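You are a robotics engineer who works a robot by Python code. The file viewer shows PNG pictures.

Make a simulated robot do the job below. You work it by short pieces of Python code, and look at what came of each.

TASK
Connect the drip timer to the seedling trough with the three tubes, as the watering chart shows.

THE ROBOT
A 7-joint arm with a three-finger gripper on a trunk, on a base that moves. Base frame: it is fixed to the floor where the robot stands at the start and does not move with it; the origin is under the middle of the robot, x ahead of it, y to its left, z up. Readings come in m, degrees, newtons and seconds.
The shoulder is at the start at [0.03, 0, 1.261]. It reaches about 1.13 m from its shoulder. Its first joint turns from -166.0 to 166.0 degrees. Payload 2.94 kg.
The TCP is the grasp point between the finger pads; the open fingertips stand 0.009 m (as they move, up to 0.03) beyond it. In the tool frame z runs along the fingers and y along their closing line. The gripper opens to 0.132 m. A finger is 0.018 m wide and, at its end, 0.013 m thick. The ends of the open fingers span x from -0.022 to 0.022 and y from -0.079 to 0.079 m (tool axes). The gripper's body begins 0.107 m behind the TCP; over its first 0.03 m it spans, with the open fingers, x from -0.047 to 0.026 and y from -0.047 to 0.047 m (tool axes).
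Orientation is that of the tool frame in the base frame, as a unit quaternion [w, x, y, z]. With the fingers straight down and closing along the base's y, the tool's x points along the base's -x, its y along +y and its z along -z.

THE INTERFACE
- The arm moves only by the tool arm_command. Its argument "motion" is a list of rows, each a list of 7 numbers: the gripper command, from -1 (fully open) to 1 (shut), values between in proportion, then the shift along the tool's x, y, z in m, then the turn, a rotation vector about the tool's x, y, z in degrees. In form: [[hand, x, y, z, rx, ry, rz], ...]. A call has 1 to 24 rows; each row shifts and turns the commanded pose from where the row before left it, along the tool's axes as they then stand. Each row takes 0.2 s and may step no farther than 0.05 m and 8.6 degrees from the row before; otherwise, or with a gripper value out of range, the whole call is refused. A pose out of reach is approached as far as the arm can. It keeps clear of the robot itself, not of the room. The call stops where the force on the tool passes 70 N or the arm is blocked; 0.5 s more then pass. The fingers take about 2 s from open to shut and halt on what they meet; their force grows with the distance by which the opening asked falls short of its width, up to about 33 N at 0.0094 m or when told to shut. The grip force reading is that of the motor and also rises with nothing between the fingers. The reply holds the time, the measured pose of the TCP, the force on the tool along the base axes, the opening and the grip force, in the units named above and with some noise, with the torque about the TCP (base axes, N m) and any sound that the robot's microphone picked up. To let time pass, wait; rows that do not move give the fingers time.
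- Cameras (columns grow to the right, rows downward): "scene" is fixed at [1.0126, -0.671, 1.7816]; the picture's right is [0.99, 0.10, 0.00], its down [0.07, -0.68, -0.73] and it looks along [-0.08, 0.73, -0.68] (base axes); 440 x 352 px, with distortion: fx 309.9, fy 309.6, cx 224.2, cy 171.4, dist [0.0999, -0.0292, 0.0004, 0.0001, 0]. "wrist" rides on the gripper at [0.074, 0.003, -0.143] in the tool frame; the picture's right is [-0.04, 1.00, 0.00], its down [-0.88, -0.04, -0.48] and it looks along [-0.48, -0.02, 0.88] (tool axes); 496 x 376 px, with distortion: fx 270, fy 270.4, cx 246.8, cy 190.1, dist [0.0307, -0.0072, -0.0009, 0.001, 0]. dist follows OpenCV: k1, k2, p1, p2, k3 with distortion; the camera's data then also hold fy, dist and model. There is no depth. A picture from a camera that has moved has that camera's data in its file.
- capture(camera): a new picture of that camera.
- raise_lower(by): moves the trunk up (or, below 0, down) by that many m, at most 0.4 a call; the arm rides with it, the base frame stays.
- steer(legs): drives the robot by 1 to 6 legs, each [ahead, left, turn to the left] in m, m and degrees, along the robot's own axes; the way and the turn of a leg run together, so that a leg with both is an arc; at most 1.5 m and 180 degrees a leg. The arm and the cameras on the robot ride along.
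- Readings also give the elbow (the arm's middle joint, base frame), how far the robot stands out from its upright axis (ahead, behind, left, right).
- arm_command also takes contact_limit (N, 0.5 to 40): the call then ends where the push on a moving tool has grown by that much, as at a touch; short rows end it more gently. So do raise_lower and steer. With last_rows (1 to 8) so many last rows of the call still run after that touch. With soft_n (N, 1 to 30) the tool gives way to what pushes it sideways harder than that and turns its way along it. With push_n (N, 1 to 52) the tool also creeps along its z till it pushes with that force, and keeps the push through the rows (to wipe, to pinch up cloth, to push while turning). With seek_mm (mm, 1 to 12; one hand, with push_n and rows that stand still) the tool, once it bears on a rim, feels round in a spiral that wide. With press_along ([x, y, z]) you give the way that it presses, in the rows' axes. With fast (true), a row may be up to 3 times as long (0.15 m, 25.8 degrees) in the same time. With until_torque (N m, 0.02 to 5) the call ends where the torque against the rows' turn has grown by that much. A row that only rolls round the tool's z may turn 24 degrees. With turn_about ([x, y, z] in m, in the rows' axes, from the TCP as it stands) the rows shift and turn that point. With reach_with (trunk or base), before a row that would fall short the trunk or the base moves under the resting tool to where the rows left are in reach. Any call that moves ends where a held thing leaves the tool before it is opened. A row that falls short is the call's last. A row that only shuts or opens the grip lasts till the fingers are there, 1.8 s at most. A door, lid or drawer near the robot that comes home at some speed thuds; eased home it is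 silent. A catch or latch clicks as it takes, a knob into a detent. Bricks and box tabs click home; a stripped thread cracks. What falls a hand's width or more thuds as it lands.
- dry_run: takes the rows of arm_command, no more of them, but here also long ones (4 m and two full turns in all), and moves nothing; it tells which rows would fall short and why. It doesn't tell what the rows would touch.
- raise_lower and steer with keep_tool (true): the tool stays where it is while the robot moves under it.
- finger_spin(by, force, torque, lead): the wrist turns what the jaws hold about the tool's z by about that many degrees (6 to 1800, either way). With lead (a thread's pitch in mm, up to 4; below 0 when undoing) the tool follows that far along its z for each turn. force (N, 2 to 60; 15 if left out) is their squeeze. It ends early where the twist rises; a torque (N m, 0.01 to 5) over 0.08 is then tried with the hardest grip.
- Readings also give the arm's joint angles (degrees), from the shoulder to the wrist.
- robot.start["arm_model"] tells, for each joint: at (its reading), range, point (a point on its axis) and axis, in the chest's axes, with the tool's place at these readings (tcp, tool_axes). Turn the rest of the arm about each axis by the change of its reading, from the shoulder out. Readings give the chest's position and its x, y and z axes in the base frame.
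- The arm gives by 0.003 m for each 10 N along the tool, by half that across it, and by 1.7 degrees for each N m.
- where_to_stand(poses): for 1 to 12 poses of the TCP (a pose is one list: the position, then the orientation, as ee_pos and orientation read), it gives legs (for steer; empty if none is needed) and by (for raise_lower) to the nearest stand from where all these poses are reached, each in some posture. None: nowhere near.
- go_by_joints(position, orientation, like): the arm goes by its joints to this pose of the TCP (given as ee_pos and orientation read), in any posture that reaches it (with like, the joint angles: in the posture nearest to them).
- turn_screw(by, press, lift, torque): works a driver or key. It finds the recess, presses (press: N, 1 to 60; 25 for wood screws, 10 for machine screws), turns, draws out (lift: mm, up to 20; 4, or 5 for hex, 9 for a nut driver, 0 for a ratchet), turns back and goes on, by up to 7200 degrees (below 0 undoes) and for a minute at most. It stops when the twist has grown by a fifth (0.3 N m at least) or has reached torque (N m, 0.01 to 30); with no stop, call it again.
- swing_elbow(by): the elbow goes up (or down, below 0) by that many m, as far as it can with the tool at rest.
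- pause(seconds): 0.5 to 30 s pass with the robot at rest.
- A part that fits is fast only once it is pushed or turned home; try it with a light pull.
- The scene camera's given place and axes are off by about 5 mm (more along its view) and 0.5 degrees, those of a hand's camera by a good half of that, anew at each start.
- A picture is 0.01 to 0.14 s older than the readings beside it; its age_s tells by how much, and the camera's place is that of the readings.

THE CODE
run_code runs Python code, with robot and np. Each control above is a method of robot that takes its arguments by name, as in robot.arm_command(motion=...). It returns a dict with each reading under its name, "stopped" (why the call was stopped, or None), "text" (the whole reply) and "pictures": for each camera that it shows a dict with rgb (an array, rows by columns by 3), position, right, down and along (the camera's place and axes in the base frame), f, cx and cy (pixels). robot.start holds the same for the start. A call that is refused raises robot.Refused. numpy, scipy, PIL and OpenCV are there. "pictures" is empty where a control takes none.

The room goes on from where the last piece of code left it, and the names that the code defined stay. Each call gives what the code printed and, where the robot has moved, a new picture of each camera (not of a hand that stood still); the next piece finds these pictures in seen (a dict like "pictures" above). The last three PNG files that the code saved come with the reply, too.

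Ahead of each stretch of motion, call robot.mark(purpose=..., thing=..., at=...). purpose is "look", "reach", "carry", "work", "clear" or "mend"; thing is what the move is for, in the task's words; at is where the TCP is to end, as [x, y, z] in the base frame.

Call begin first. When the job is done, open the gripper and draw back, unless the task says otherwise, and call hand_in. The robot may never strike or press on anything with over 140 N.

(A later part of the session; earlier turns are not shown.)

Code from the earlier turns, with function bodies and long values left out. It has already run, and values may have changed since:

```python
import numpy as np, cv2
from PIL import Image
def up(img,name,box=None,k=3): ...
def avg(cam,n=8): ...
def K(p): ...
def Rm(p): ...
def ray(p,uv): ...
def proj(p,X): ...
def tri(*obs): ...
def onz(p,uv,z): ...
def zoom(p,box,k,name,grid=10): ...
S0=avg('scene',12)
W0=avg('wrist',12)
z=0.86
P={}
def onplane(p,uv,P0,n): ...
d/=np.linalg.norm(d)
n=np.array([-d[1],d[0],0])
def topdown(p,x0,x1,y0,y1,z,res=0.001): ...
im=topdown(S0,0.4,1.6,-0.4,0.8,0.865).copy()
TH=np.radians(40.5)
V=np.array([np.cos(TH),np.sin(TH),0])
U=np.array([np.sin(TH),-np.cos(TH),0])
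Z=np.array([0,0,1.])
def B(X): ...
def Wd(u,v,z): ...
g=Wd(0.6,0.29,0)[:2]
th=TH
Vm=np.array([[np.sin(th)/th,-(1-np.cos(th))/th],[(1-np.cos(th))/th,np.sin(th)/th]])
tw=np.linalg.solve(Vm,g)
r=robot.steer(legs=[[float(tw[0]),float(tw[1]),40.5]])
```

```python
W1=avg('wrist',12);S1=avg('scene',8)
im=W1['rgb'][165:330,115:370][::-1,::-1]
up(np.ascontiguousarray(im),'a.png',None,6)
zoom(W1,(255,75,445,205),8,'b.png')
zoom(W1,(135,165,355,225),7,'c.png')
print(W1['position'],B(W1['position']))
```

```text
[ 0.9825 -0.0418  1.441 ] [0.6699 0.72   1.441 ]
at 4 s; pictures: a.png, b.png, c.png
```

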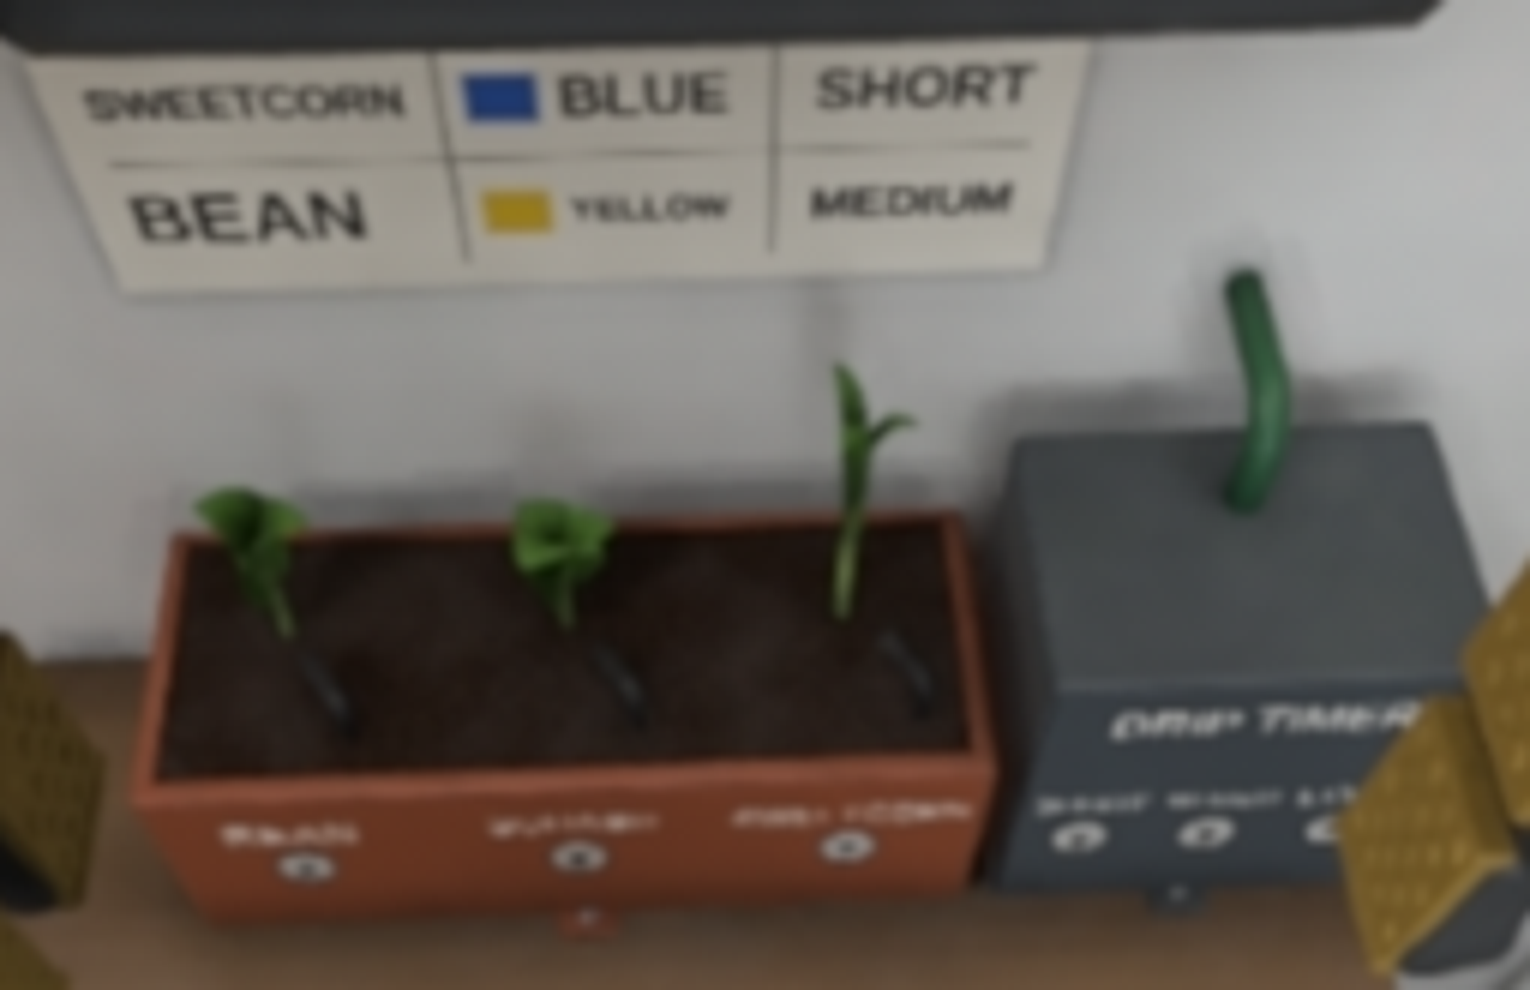

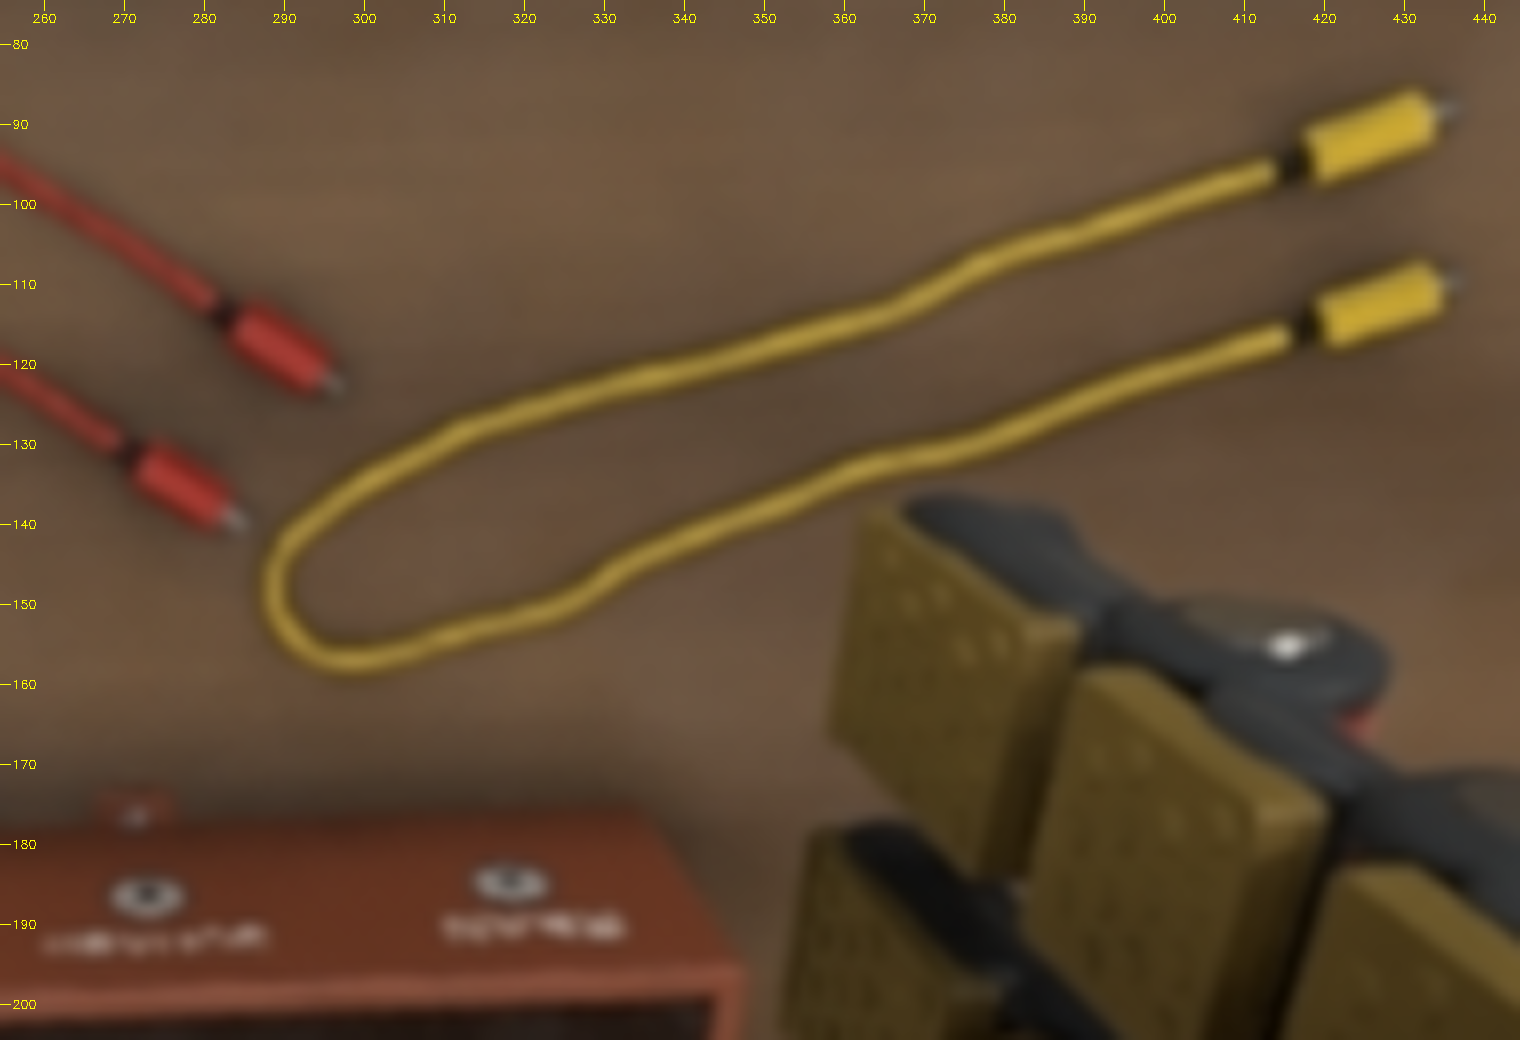

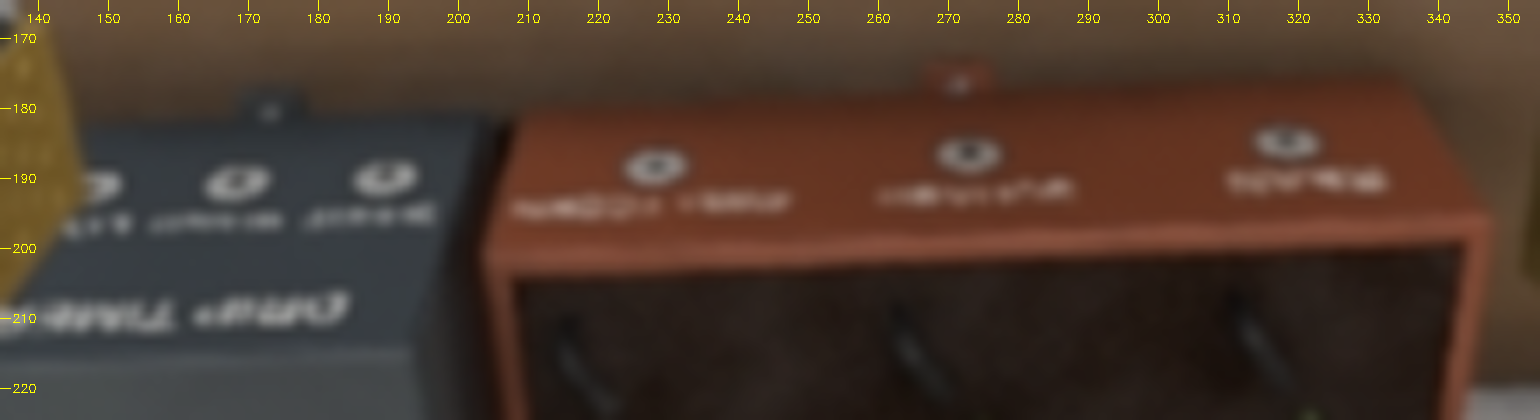

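```python
from scipy.spatial.transform import Rotation as Rot, Slerp
from scipy.optimize import least_squares
OBS=[]  # (picture, kind, name, uv, sigma)
def add(p,kind,sig=0.4,**kw):
    for n,uv in kw.items(): OBS.append((p,kind,n,np.array(uv,float),sig))
add(S0,'s',ra=(252.2,205.3),rb=(263.6,205.3),ya=(206.7,170),yb=(213.3,165),bean=(270.7,174.2),squash=(287.7,189),corn=(306.7,205.5),short=(325.5,221.5),med=(336.5,231),long=(348.6,241.3),sc1=(286,197),sc2=(332.5,239.3),btA=(248.3,164.7),btB=(257,162))
add(W0,'w',ra=(313.3,279.2),rb=(313.5,289.7),bean=(363,306.2),btA=(398,270.3),btB=(402.3,280))
add(W1,'w',ra=(289.6,118),rb=(277.4,135.3),ya=(425.8,91.5),yb=(427,112.5),bean=(318.3,185),squash=(272.9,186.6),corn=(228.2,188.4),short=(189.4,190),med=(168.4,190.7),sc1=(271.6,176.6),sc2=(173,180.5))
CAL={'s':np.zeros(6),'w':np.zeros(6)}
def corr(p,kind,c=None):
    c=CAL[kind] if c is None else c
    q=dict(p);R=Rm(p);u_,_,vt=np.linalg.svd(R);R=u_@vt
    q['position']=p['position']+R.T@c[:3]
    R2=Rot.from_rotvec(c[3:]).as_matrix()@R
    q['right'],q['down'],q['along']=R2
    return q
PT={}
def BA(verbose=True):
    names=[n for n in dict.fromkeys(o[2] for o in OBS) if sum(o[2]==n for o in OBS)>1]
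    x0=[np.zeros(12)]+[tri(*[(o[0],o[3]) for o in OBS if o[2]==n])[0] for n in names]
    x0=np.concatenate(x0)
    def f(x,full=False):
        c={'s':x[:6],'w':x[6:12]};X=dict(zip(names,x[12:].reshape(-1,3)));res=[];cache={}
        for p,k,n,uv,sg in OBS:
            if n not in X: continue
            if id(p) not in cache: cache[id(p)]=corr(p,k,c[k])
            res+=list((proj(cache[id(p)],X[n])[0]-uv)/sg)
        res+=list(x[:3]/np.array([.004,.004,.007]))+list(x[3:6]/np.radians(.4))+list(x[6:9]/.0025)+list(x[9:12]/np.radians(.25))
        return np.array(res)
    s=least_squares(f,x0,x_scale=0.001)
    CAL['s']=s.x[:6];CAL['w']=s.x[6:12]
    C=np.linalg.inv(s.jac.T@s.jac);sd=np.sqrt(np.diag(C))
    for i,n in enumerate(names):
        PT[n]=s.x[12+3*i:15+3*i]
        if verbose: print(n,B(PT[n]),sd[12+3*i:15+3*i])
    print('rms',np.sqrt(np.mean(s.fun**2)),'max',np.abs(s.fun).max(),{k:np.r_[v[:3]*1000,np.degrees(v[3:])].round(2) for k,v in CAL.items()})
BA()
w=corr(W1,'w');zp=PT['rb'][2]
for n,a,b in(('ra',(283.8,114.7),(295.2,121.3)),('rb',(271.8,132),(283,138.6)),('ya',(418.2,93.8),(433.3,89.1)),('yb',(419.7,114.8),(434.3,110.3))):
    A,Bb=B(onz(w,a,zp)),B(onz(w,b,zp));d=Bb-A;print(n,(A+Bb)/2,np.linalg.norm(d),np.degrees(np.arctan2(-d[0],d[1])))
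for n,a,b in(('ra',(240,88),(297.5,123)),):pass
def Rtool(psi,tilt=0):
    h=np.cos(np.radians(psi))*V-np.sin(np.radians(psi))*U
    t=np.radians(tilt);z=np.sin(t)*h-np.cos(t)*Z;x=-(np.cos(t)*h+np.sin(t)*Z)
    return np.stack([x,np.cross(z,x),z],1)
def Rq(q): return Rot.from_quat([q[1],q[2],q[3],q[0]]).as_matrix()
def gcmd(w): return float(np.clip(1-2*w/0.132,-1,1))
def psi_of(R):
    h=-R[:,0];return np.degrees(np.arctan2(-h@U,h@V))
last=r
def show(r):
    R=Rq(r['orientation'])
    print('t',r['clock'],'uvz',B(r['ee_pos']),'psi %.1f'%psi_of(R),'z',B(R[:,2]),'F',B(r['wrist_force']).round(1),'T',B(r['wrist_torque']).round(2),'open',r['opening'],'grip',r['grip_force'],'stopped',r['stopped'])
    ex=[l for l in r['text'].split('\n') if not any(l.startswith(k) for k in('clock','ee_pos','orientation','wrist_force','wrist_torque','opening','grip_force','elbow','trunk travel','robot x','stands out','chest'))]
    print('   ',' | '.join(ex))
def rows_from(poses,gs,p0,R0):
    rows=[];p,R=p0,R0
    for (q,Rn),g in zip(poses,gs):
        rows.append([float(g)]+list(map(float,R.T@(q-p)))+list(map(float,np.degrees(Rot.from_matrix(R.T@Rn).as_rotvec()))));p,R=q,Rn
    return rows
from scipy.interpolate import PchipInterpolator
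def plan(wps,g,step=0.035,ang=7.0,st=None,minrows=2):
    """wps: [(u,v,z,psi,tilt)]; smooth path from the present pose, eased at both ends"""
    st=st or last
    p0=np.array(st['ee_pos']);R0=Rq(st['orientation']);ps0=psi_of(R0)
    h=np.cos(np.radians(ps0))*V-np.sin(np.radians(ps0))*U
    t0=np.degrees(np.arcsin(R0[:,2]@h))
    A=np.array([list(B(p0))+[ps0,t0]]+[list(w)+[0]*(5-len(w)) for w in wps],float)
    def cost(D): return np.maximum(np.linalg.norm(D[:,:3],axis=1)/step,np.hypot(D[:,3],D[:,4])/ang)
    s=np.r_[0,np.cumsum(cost(np.diff(A,axis=0))+1e-6)]
    f=PchipInterpolator(s,A);ss=np.linspace(0,s[-1],400);D=f(ss);L=np.r_[0,np.cumsum(cost(np.diff(D,axis=0)))]
    n=max(minrows,int(np.ceil(L[-1]+(1.2 if L[-1]>2 else 0))))
    w=np.ones(n)
    if n>=4: w[0]=.5;w[-1]=.3;w[-2]=.8
    while L[-1]/w.sum()>1.15: w=np.insert(w,len(w)//2,1)
    Q=f(np.interp(np.cumsum(w)/w.sum()*L[-1],L,ss))
    poses=[(Wd(*q[:3]),Rtool(q[3],q[4])) for q in Q]
    gs=[g(i/(len(Q)-1)) for i in range(len(Q))] if callable(g) else [g]*len(Q)
    return rows_from(poses,gs,p0,R0)
def run(rows,**kw):
    global last
    for i in range(0,len(rows),24):
        last=robot.arm_command(motion=rows[i:i+24],**kw)
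        if last['stopped']: break
    show(last);return last
show(last)
```

```text
ra [0.5881 0.8615 0.8688] [0.0023 0.0023 0.0046]
rb [0.6135 0.8969 0.869 ] [0.0024 0.0023 0.0048]
ya [0.3204 0.8258 0.8688] [0.0028 0.0046 0.0084]
yb [0.3047 0.8686 0.8647] [0.0027 0.0055 0.0091]
bean [0.5276 1.0018 0.91  ] [0.0022 0.0021 0.0048]
squash [0.6276 1.0001 0.9104] [0.0028 0.0031 0.0059]
corn [0.727  0.9995 0.91  ] [0.0031 0.003  0.0054]
short [0.8141 0.9993 0.9095] [0.0033 0.003  0.0051]
med [0.8613 0.9988 0.9092] [0.0035 0.0031 0.005 ]
sc1 [0.627  0.9979 0.8647] [0.0028 0.0032 0.0062]
sc2 [0.861  0.995  0.8646] [0.0036 0.0032 0.0053]
btA [0.3915 0.9969 0.8655] [0.0028 0.0026 0.0052]
btB [0.4009 1.038  0.8668] [0.0029 0.0027 0.0053]
rms 0.28538093143898263 max 0.9263406873883184 {'s': array([-0.83,  2.42,  1.4 ,  0.16,  0.04, -0.33]), 'w': array([ 0.19,  1.35, -0.2 ,  0.07,  0.12,  0.1 ])}
ra [0.5883 0.8616 0.869 ] 0.028479947023176848 58.04049298716579
rb [0.6135 0.8972 0.869 ] 0.028997072595501258 56.62747345121556
ya [0.3208 0.8258 0.869 ] 0.02791814366885035 104.5493213791138
yb [0.3074 0.8676 0.869 ] 0.027961543190816788 105.19991638451802
t 4.3 uvz [0.6723 0.7922 1.2974] psi -0.6 z [-0.0007 -0.0019 -1.    ] F [-0.1  0.5  0.6] T [-0.03  0.05 -0.03] open 0.1319 grip 0.1 stopped None
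    joint angles: [7.2, -2.9, 12.9, 103.8, 0.0, 66.1, -7.2]
at 4 s; pictures: none, as the robot has not moved
```

```python
def mk(purpose,thing,u,v,z): robot.mark(purpose=purpose,thing=thing,at=[float(a) for a in Wd(u,v,z)])
mk('reach','red tube, first plug',0.6135,0.897,0.89)
rows=plan([(0.63,0.85,1.08,40),(0.6155,0.8955,0.955,56.6)],gcmd(0.034))
print(len(rows),robot.dry_run(motion=rows)['text'])
run(rows)
W2=avg('wrist',6);S2=avg('scene',6)
zoom(W2,(0,0,496,376),3,'a.png',20)
zoom(S2,(215,110,335,240),9,'b.png')
```

```text
12 every row is in reach
t 7.8 uvz [0.6175 0.8979 0.9564] psi 56.4 z [ 0.0042 -0.0014 -1.    ] F [ 0.1 -0.7  0.4] T [-0.02  0.02  0.  ] open 0.0338 grip 0.1 stopped None
    joint angles: [0.1, 26.7, 28.3, 92.7, -0.3, 32.0, -56.9] | joints allow a turn about the tool's z of: [230.0, -110.0]
at 8 s; pictures: scene, wrist, a.png, b.png
```

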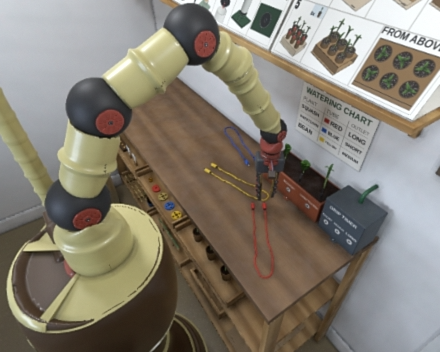

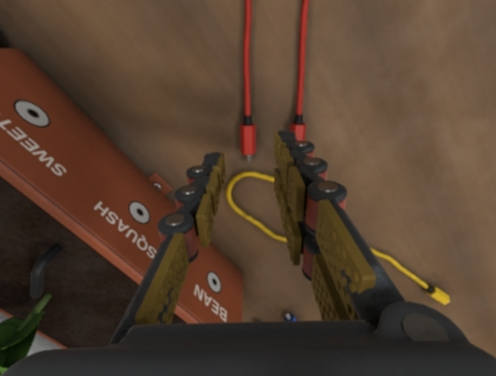

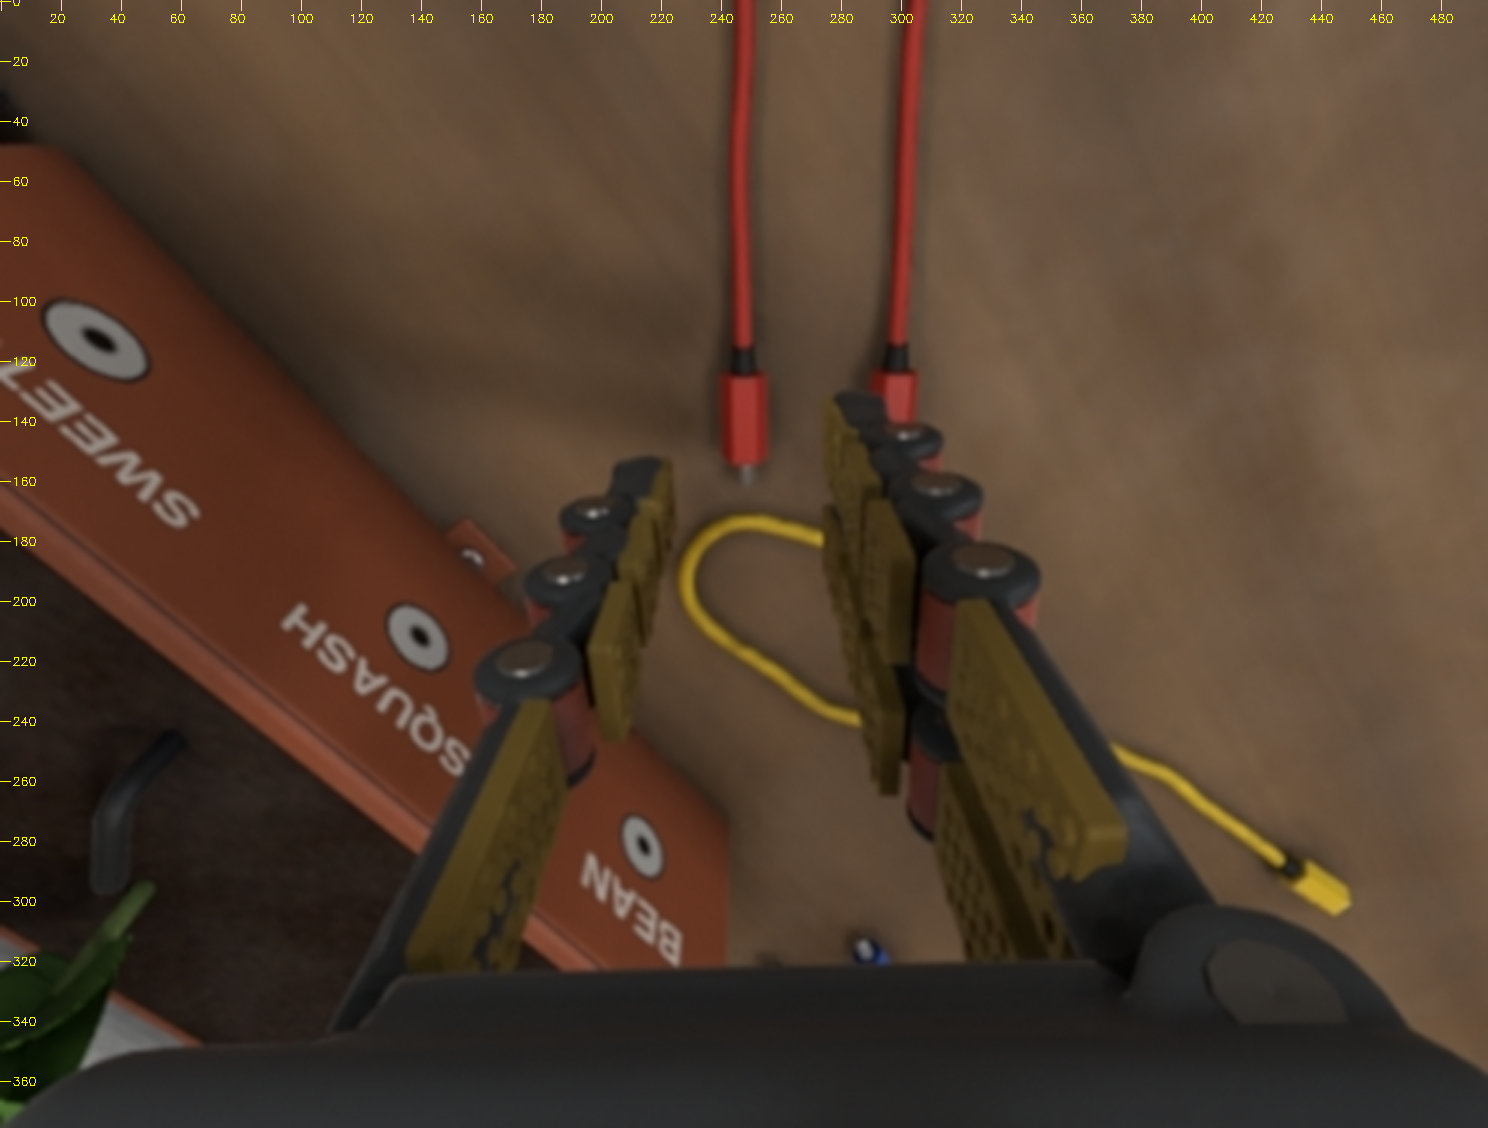

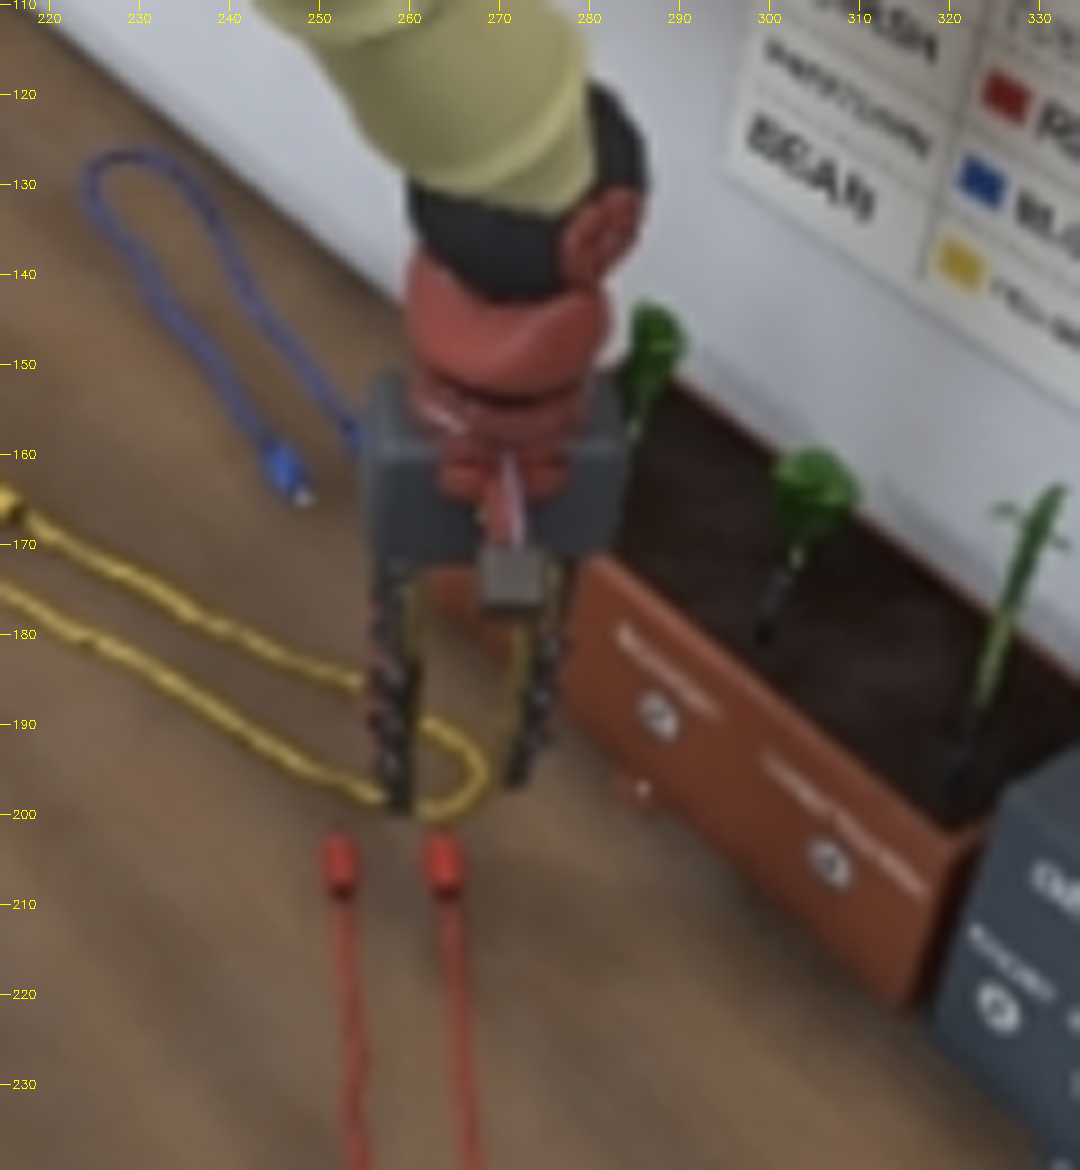

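```python
zoom(W2,(195,100,320,200),12,'a.png',5)
zoom(W2,(5,85,165,235),9,'b.png',10)
zoom(W2,(190,255,460,330),5,'c.png',10)
def blob(p,uv,r,fn,thr=None):
    x,y=int(round(uv[0])),int(round(uv[1]));a=p['rgb'][y-r:y+r+1,x-r:x+r+1].astype(float)
    m=fn(a);return m,x-r,y-r
def ring(p,uv,r):
    """outer ellipse of a white port ring"""
    k=8
    x,y=int(round(uv[0])),int(round(uv[1]));a=p['rgb'][max(0,y-r):y+r+1,max(0,x-r):x+r+1];x0=max(0,x-r);y0=max(0,y-r)
    g=cv2.resize(a[...,1].astype(np.float32),None,fx=k,fy=k,interpolation=cv2.INTER_CUBIC)
    thr=(np.percentile(g,97)+np.percentile(g,20))/2
    cs,h=cv2.findContours((g>thr).astype(np.uint8),cv2.RETR_CCOMP,cv2.CHAIN_APPROX_NONE)
    c0=np.array([(uv[0]-x0+.5)*k,(uv[1]-y0+.5)*k])
    out=[]
    for i,c in enumerate(cs):
        if len(c)>20 and cv2.pointPolygonTest(c,tuple(map(float,c0)),False)>0:
            pts=(c[:,0]+.5)/k-.5+[x0,y0];out.append((cv2.contourArea(c),pts))
    out.sort(key=lambda t:-t[0]);return [o[1] for o in out]
def circfit(P2):
    A=np.c_[2*P2,np.ones(len(P2))];s=np.linalg.lstsq(A,(P2**2).sum(1),rcond=None)[0];return s[:2],np.sqrt(s[2]+s[:2]@s[:2])
def portuv(p,uv,r,vface=1.0):
    w=corr(p,'w');o=[]
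    for pts in ring(p,uv,r):
        Q=np.array([B(onplane(w,q,vface*V,V)) for q in pts[::3]]);c,rad=circfit(Q[:,[0,2]])
        o.append((proj(w,Wd(c[0],vface,c[1]))[0],c,rad))
    return o
for n,uv,r_ in(('corn',(32.5,113),24),('squash',(139.5,212),16),('bean',(214,282),14)):
    print(n,portuv(W2,uv,r_))
```

```text
corn [(array([ 32.1812, 113.1248]), array([0.7281, 0.908 ]), np.float64(0.009710963331447605)), (array([ 32.8005, 112.9588]), array([0.7281, 0.9074]), np.float64(0.0036007986295526523))]
squash [(array([139.1193, 211.8585]), array([0.6287, 0.909 ]), np.float64(0.009585927018851996)), (array([139.6129, 211.6897]), array([0.6284, 0.9084]), np.float64(0.003552460311834383))]
bean [(array([213.7879, 281.6061]), array([0.5301, 0.91  ]), np.float64(0.009465904220529654)), (array([214.1204, 281.4189]), array([0.5297, 0.9094]), np.float64(0.0034871519529007106))]
at 8 s; pictures: a.png, b.png, c.png
```

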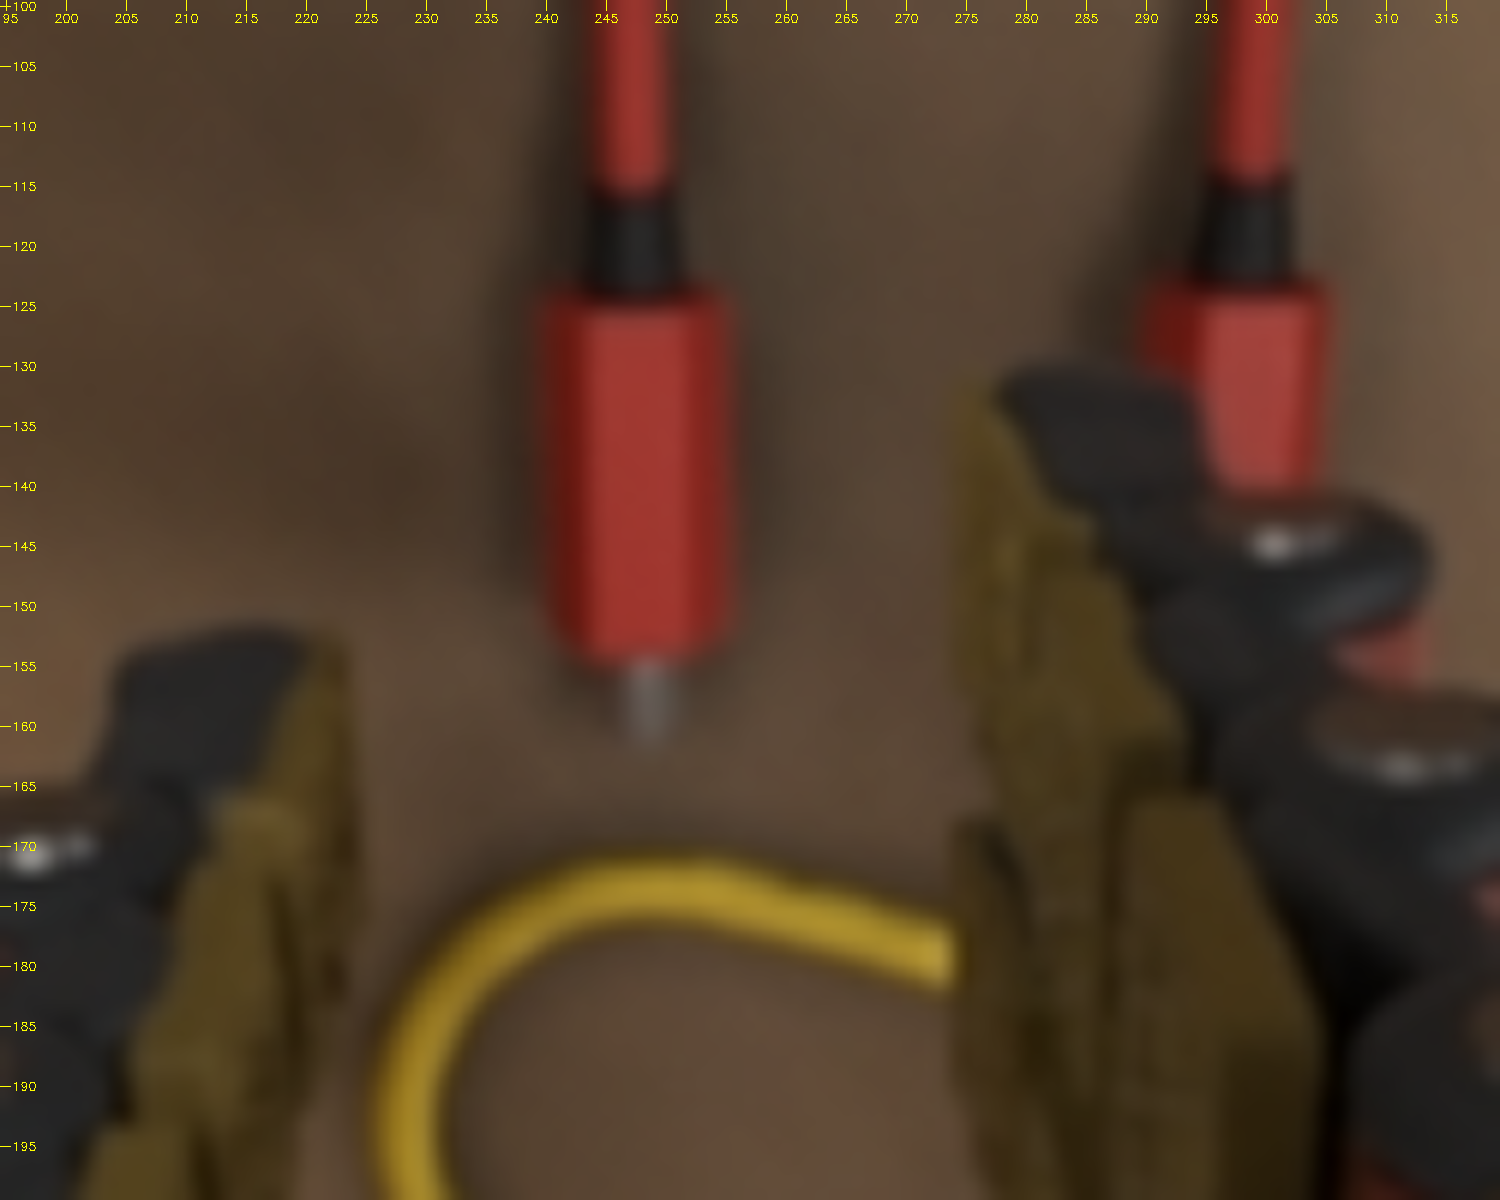

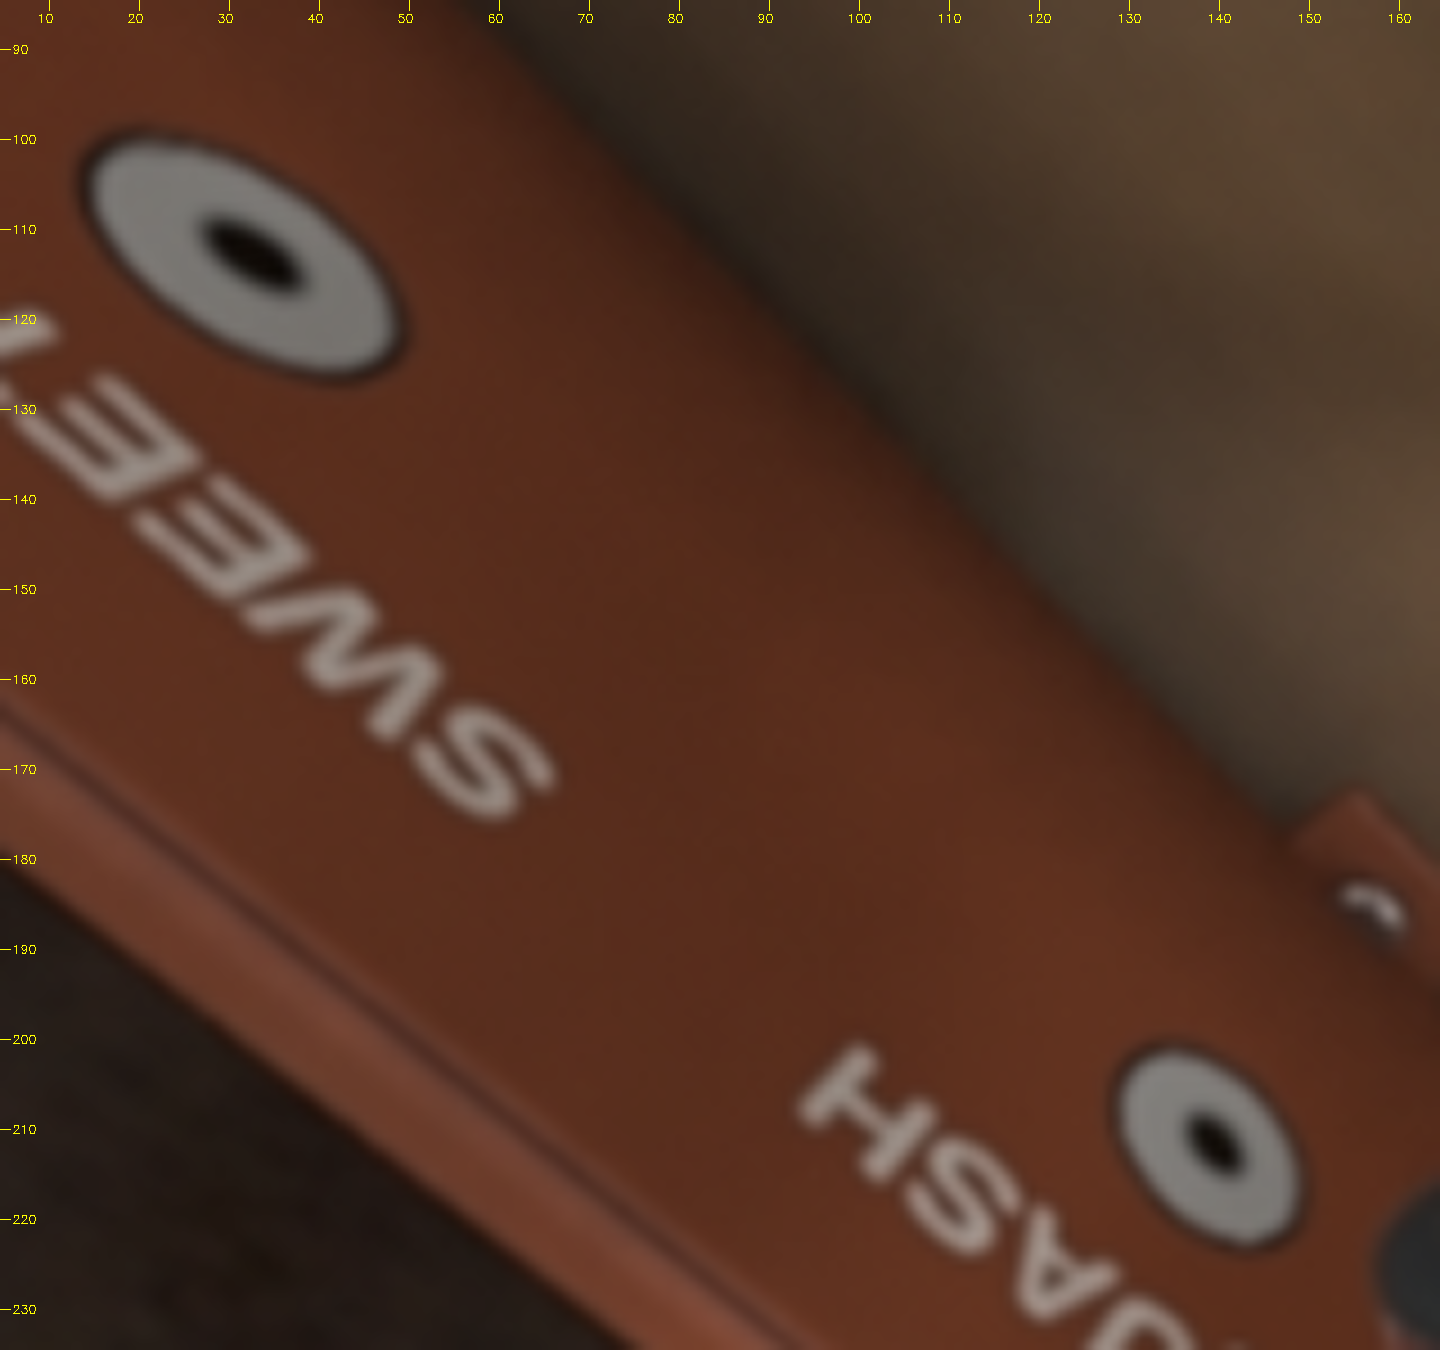

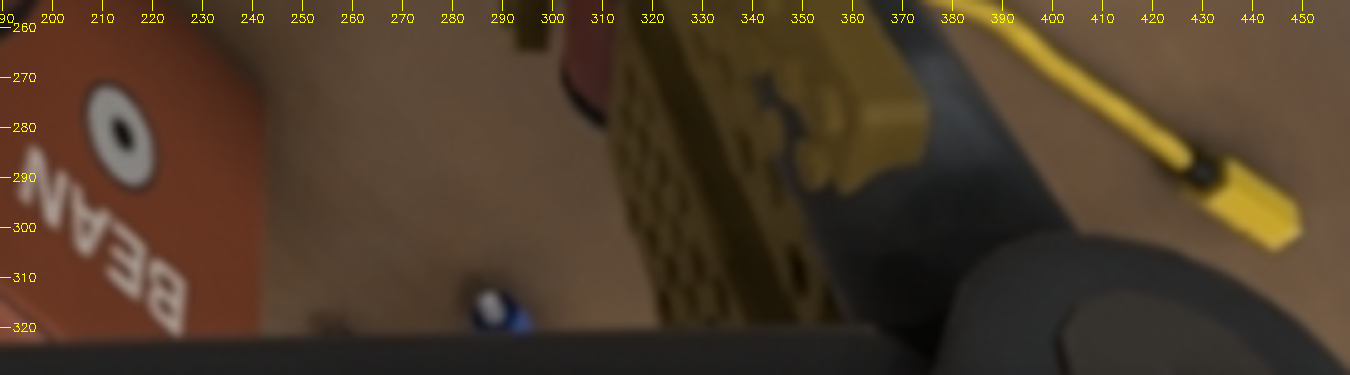

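```python
print(proj(corr(W2,'w'),[PT['ya'],PT['yb'],PT['btA'],PT['btB'],PT['rb'],PT['sc1']]))
add(W2,'w',sig=0.4,corn=(32.2,113.1),squash=(139.1,211.9),bean=(213.8,281.6),rb=(247.7,138.6))
add(W2,'w',sig=0.8,ya=(440,295.5),btA=(287.5,315.5))
BA()
def tocam_tool(p,st):
    w=corr(p,'w');R=Rq(st['orientation']);q=dict(w)
    q['position']=R.T@(w['position']-np.array(st['ee_pos']))
    for k in('right','down','along'): q[k]=R.T@w[k]
    return q
WT=tocam_tool(W2,last);print({k:WT[k] for k in('position','right','down','along')})
ex,ey,ez=np.eye(3)
for n,uv,x in(('rear finger rear corner',(274,130.8),0.022),('thumb rear corner',(223,152),0.009),('front finger rear corner',(274,167.5),-0.004),('thumb front corner',(224.5,176),-0.009)):
    print(n,onplane(WT,uv,x*ex,ex))
w=corr(W2,'w');zp=PT['rb'][2]
pts={n:B(onz(w,uv,zp+dz)) for n,uv,dz in(('rearL',(239.8,123.8),0),('rearR',(255.6,123.6),0),('frontL',(240.5,152.5),0),('frontR',(255.5,152.3),0),('reartop',(247.5,125.3),.006),('fronttop',(248,154.7),.006),('tip',(248.6,161.8),0),('boot',(247,115.5),0))}
for n in pts: print(n,pts[n])
print('len',np.linalg.norm(pts['reartop']-pts['fronttop']),'w',np.linalg.norm(pts['rearL']-pts['rearR']),'pin',np.linalg.norm((pts['tip']-pts['fronttop'])[:2]))
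d=pts['tip']-pts['boot'];print(np.degrees(np.arctan2(-d[0],d[1])))
```

```text
[[439.9133 297.3123]
 [407.9109 314.9274]
 [286.7812 316.7079]
 [256.8395 325.7288]
 [249.3087 141.2595]
 [157.9554 187.4206]]
ra [0.5897 0.862  0.8671] [0.0013 0.0013 0.0031]
rb [0.6157 0.8982 0.8664] [0.0011 0.0012 0.003 ]
ya [0.3218 0.8257 0.8672] [0.0015 0.0018 0.003 ]
yb [0.305  0.8692 0.8616] [0.002  0.0051 0.0074]
bean [0.5288 1.0024 0.9082] [0.0011 0.0014 0.0028]
squash [0.6289 1.0009 0.9093] [0.0016 0.0022 0.004 ]
corn [0.7283 1.0012 0.9081] [0.0019 0.0014 0.0033]
short [0.8159 1.0004 0.9085] [0.0021 0.0015 0.0042]
med [0.8633 0.9999 0.9083] [0.0022 0.0015 0.0042]
sc1 [0.6285 0.9989 0.8631] [0.0018 0.0024 0.0051]
sc2 [0.8631 0.9961 0.8637] [0.0022 0.0015 0.0044]
btA [0.3926 0.9962 0.8645] [0.0014 0.0016 0.0029]
btB [0.4021 1.0384 0.8648] [0.0023 0.0022 0.0036]
rms 0.3381005299597762 max 0.9037084105856508 {'s': array([-0.15,  2.8 , -0.54,  0.23,  0.03, -0.21]), 'w': array([-0.36,  1.73,  0.07,  0.07,  0.21,  0.2 ])}
{'position': array([ 0.0726,  0.0043, -0.1432]), 'right': array([-0.0421,  0.9991,  0.0051]), 'down': array([-0.878 , -0.0346, -0.4775]), 'along': array([-0.4768, -0.0246,  0.8786])}
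rear finger rear corner [0.022  0.0189 0.0292]
thumb rear corner [ 0.009  -0.0153  0.0289]
front finger rear corner [-0.004   0.0191  0.0296]
thumb front corner [-0.009  -0.0158  0.0293]
rearL [0.6305 0.8961 0.8664]
rearR [0.6226 0.8849 0.8664]
frontL [0.6092 0.9112 0.8664]
frontR [0.6013 0.9    0.8664]
reartop [0.6268 0.8905 0.8724]
fronttop [0.6053 0.9056 0.8724]
tip [0.5975 0.9105 0.8664]
boot [0.6326 0.8869 0.8664]
len 0.02629103245237677 w 0.01367703842700753 pin 0.009275356753900635
56.03450017305106
at 8 s; pictures: none, as the robot has not moved
```

```python
W2b=dict(W2);W2b['rgb']=(255*(W2['rgb']/255.)**0.55).astype(np.uint8)
zoom(W2b,(150,120,360,280),7,'a.png',10)
W1b=dict(W1);W1b['rgb']=(255*(W1['rgb']/255.)**0.6).astype(np.uint8)
zoom(W1b,(340,125,496,300),8,'b.png',10)
zoom(S0,(0,40,90,165),10,'c.png',10)
```

```text
at 8 s; pictures: a.png, b.png, c.png
```

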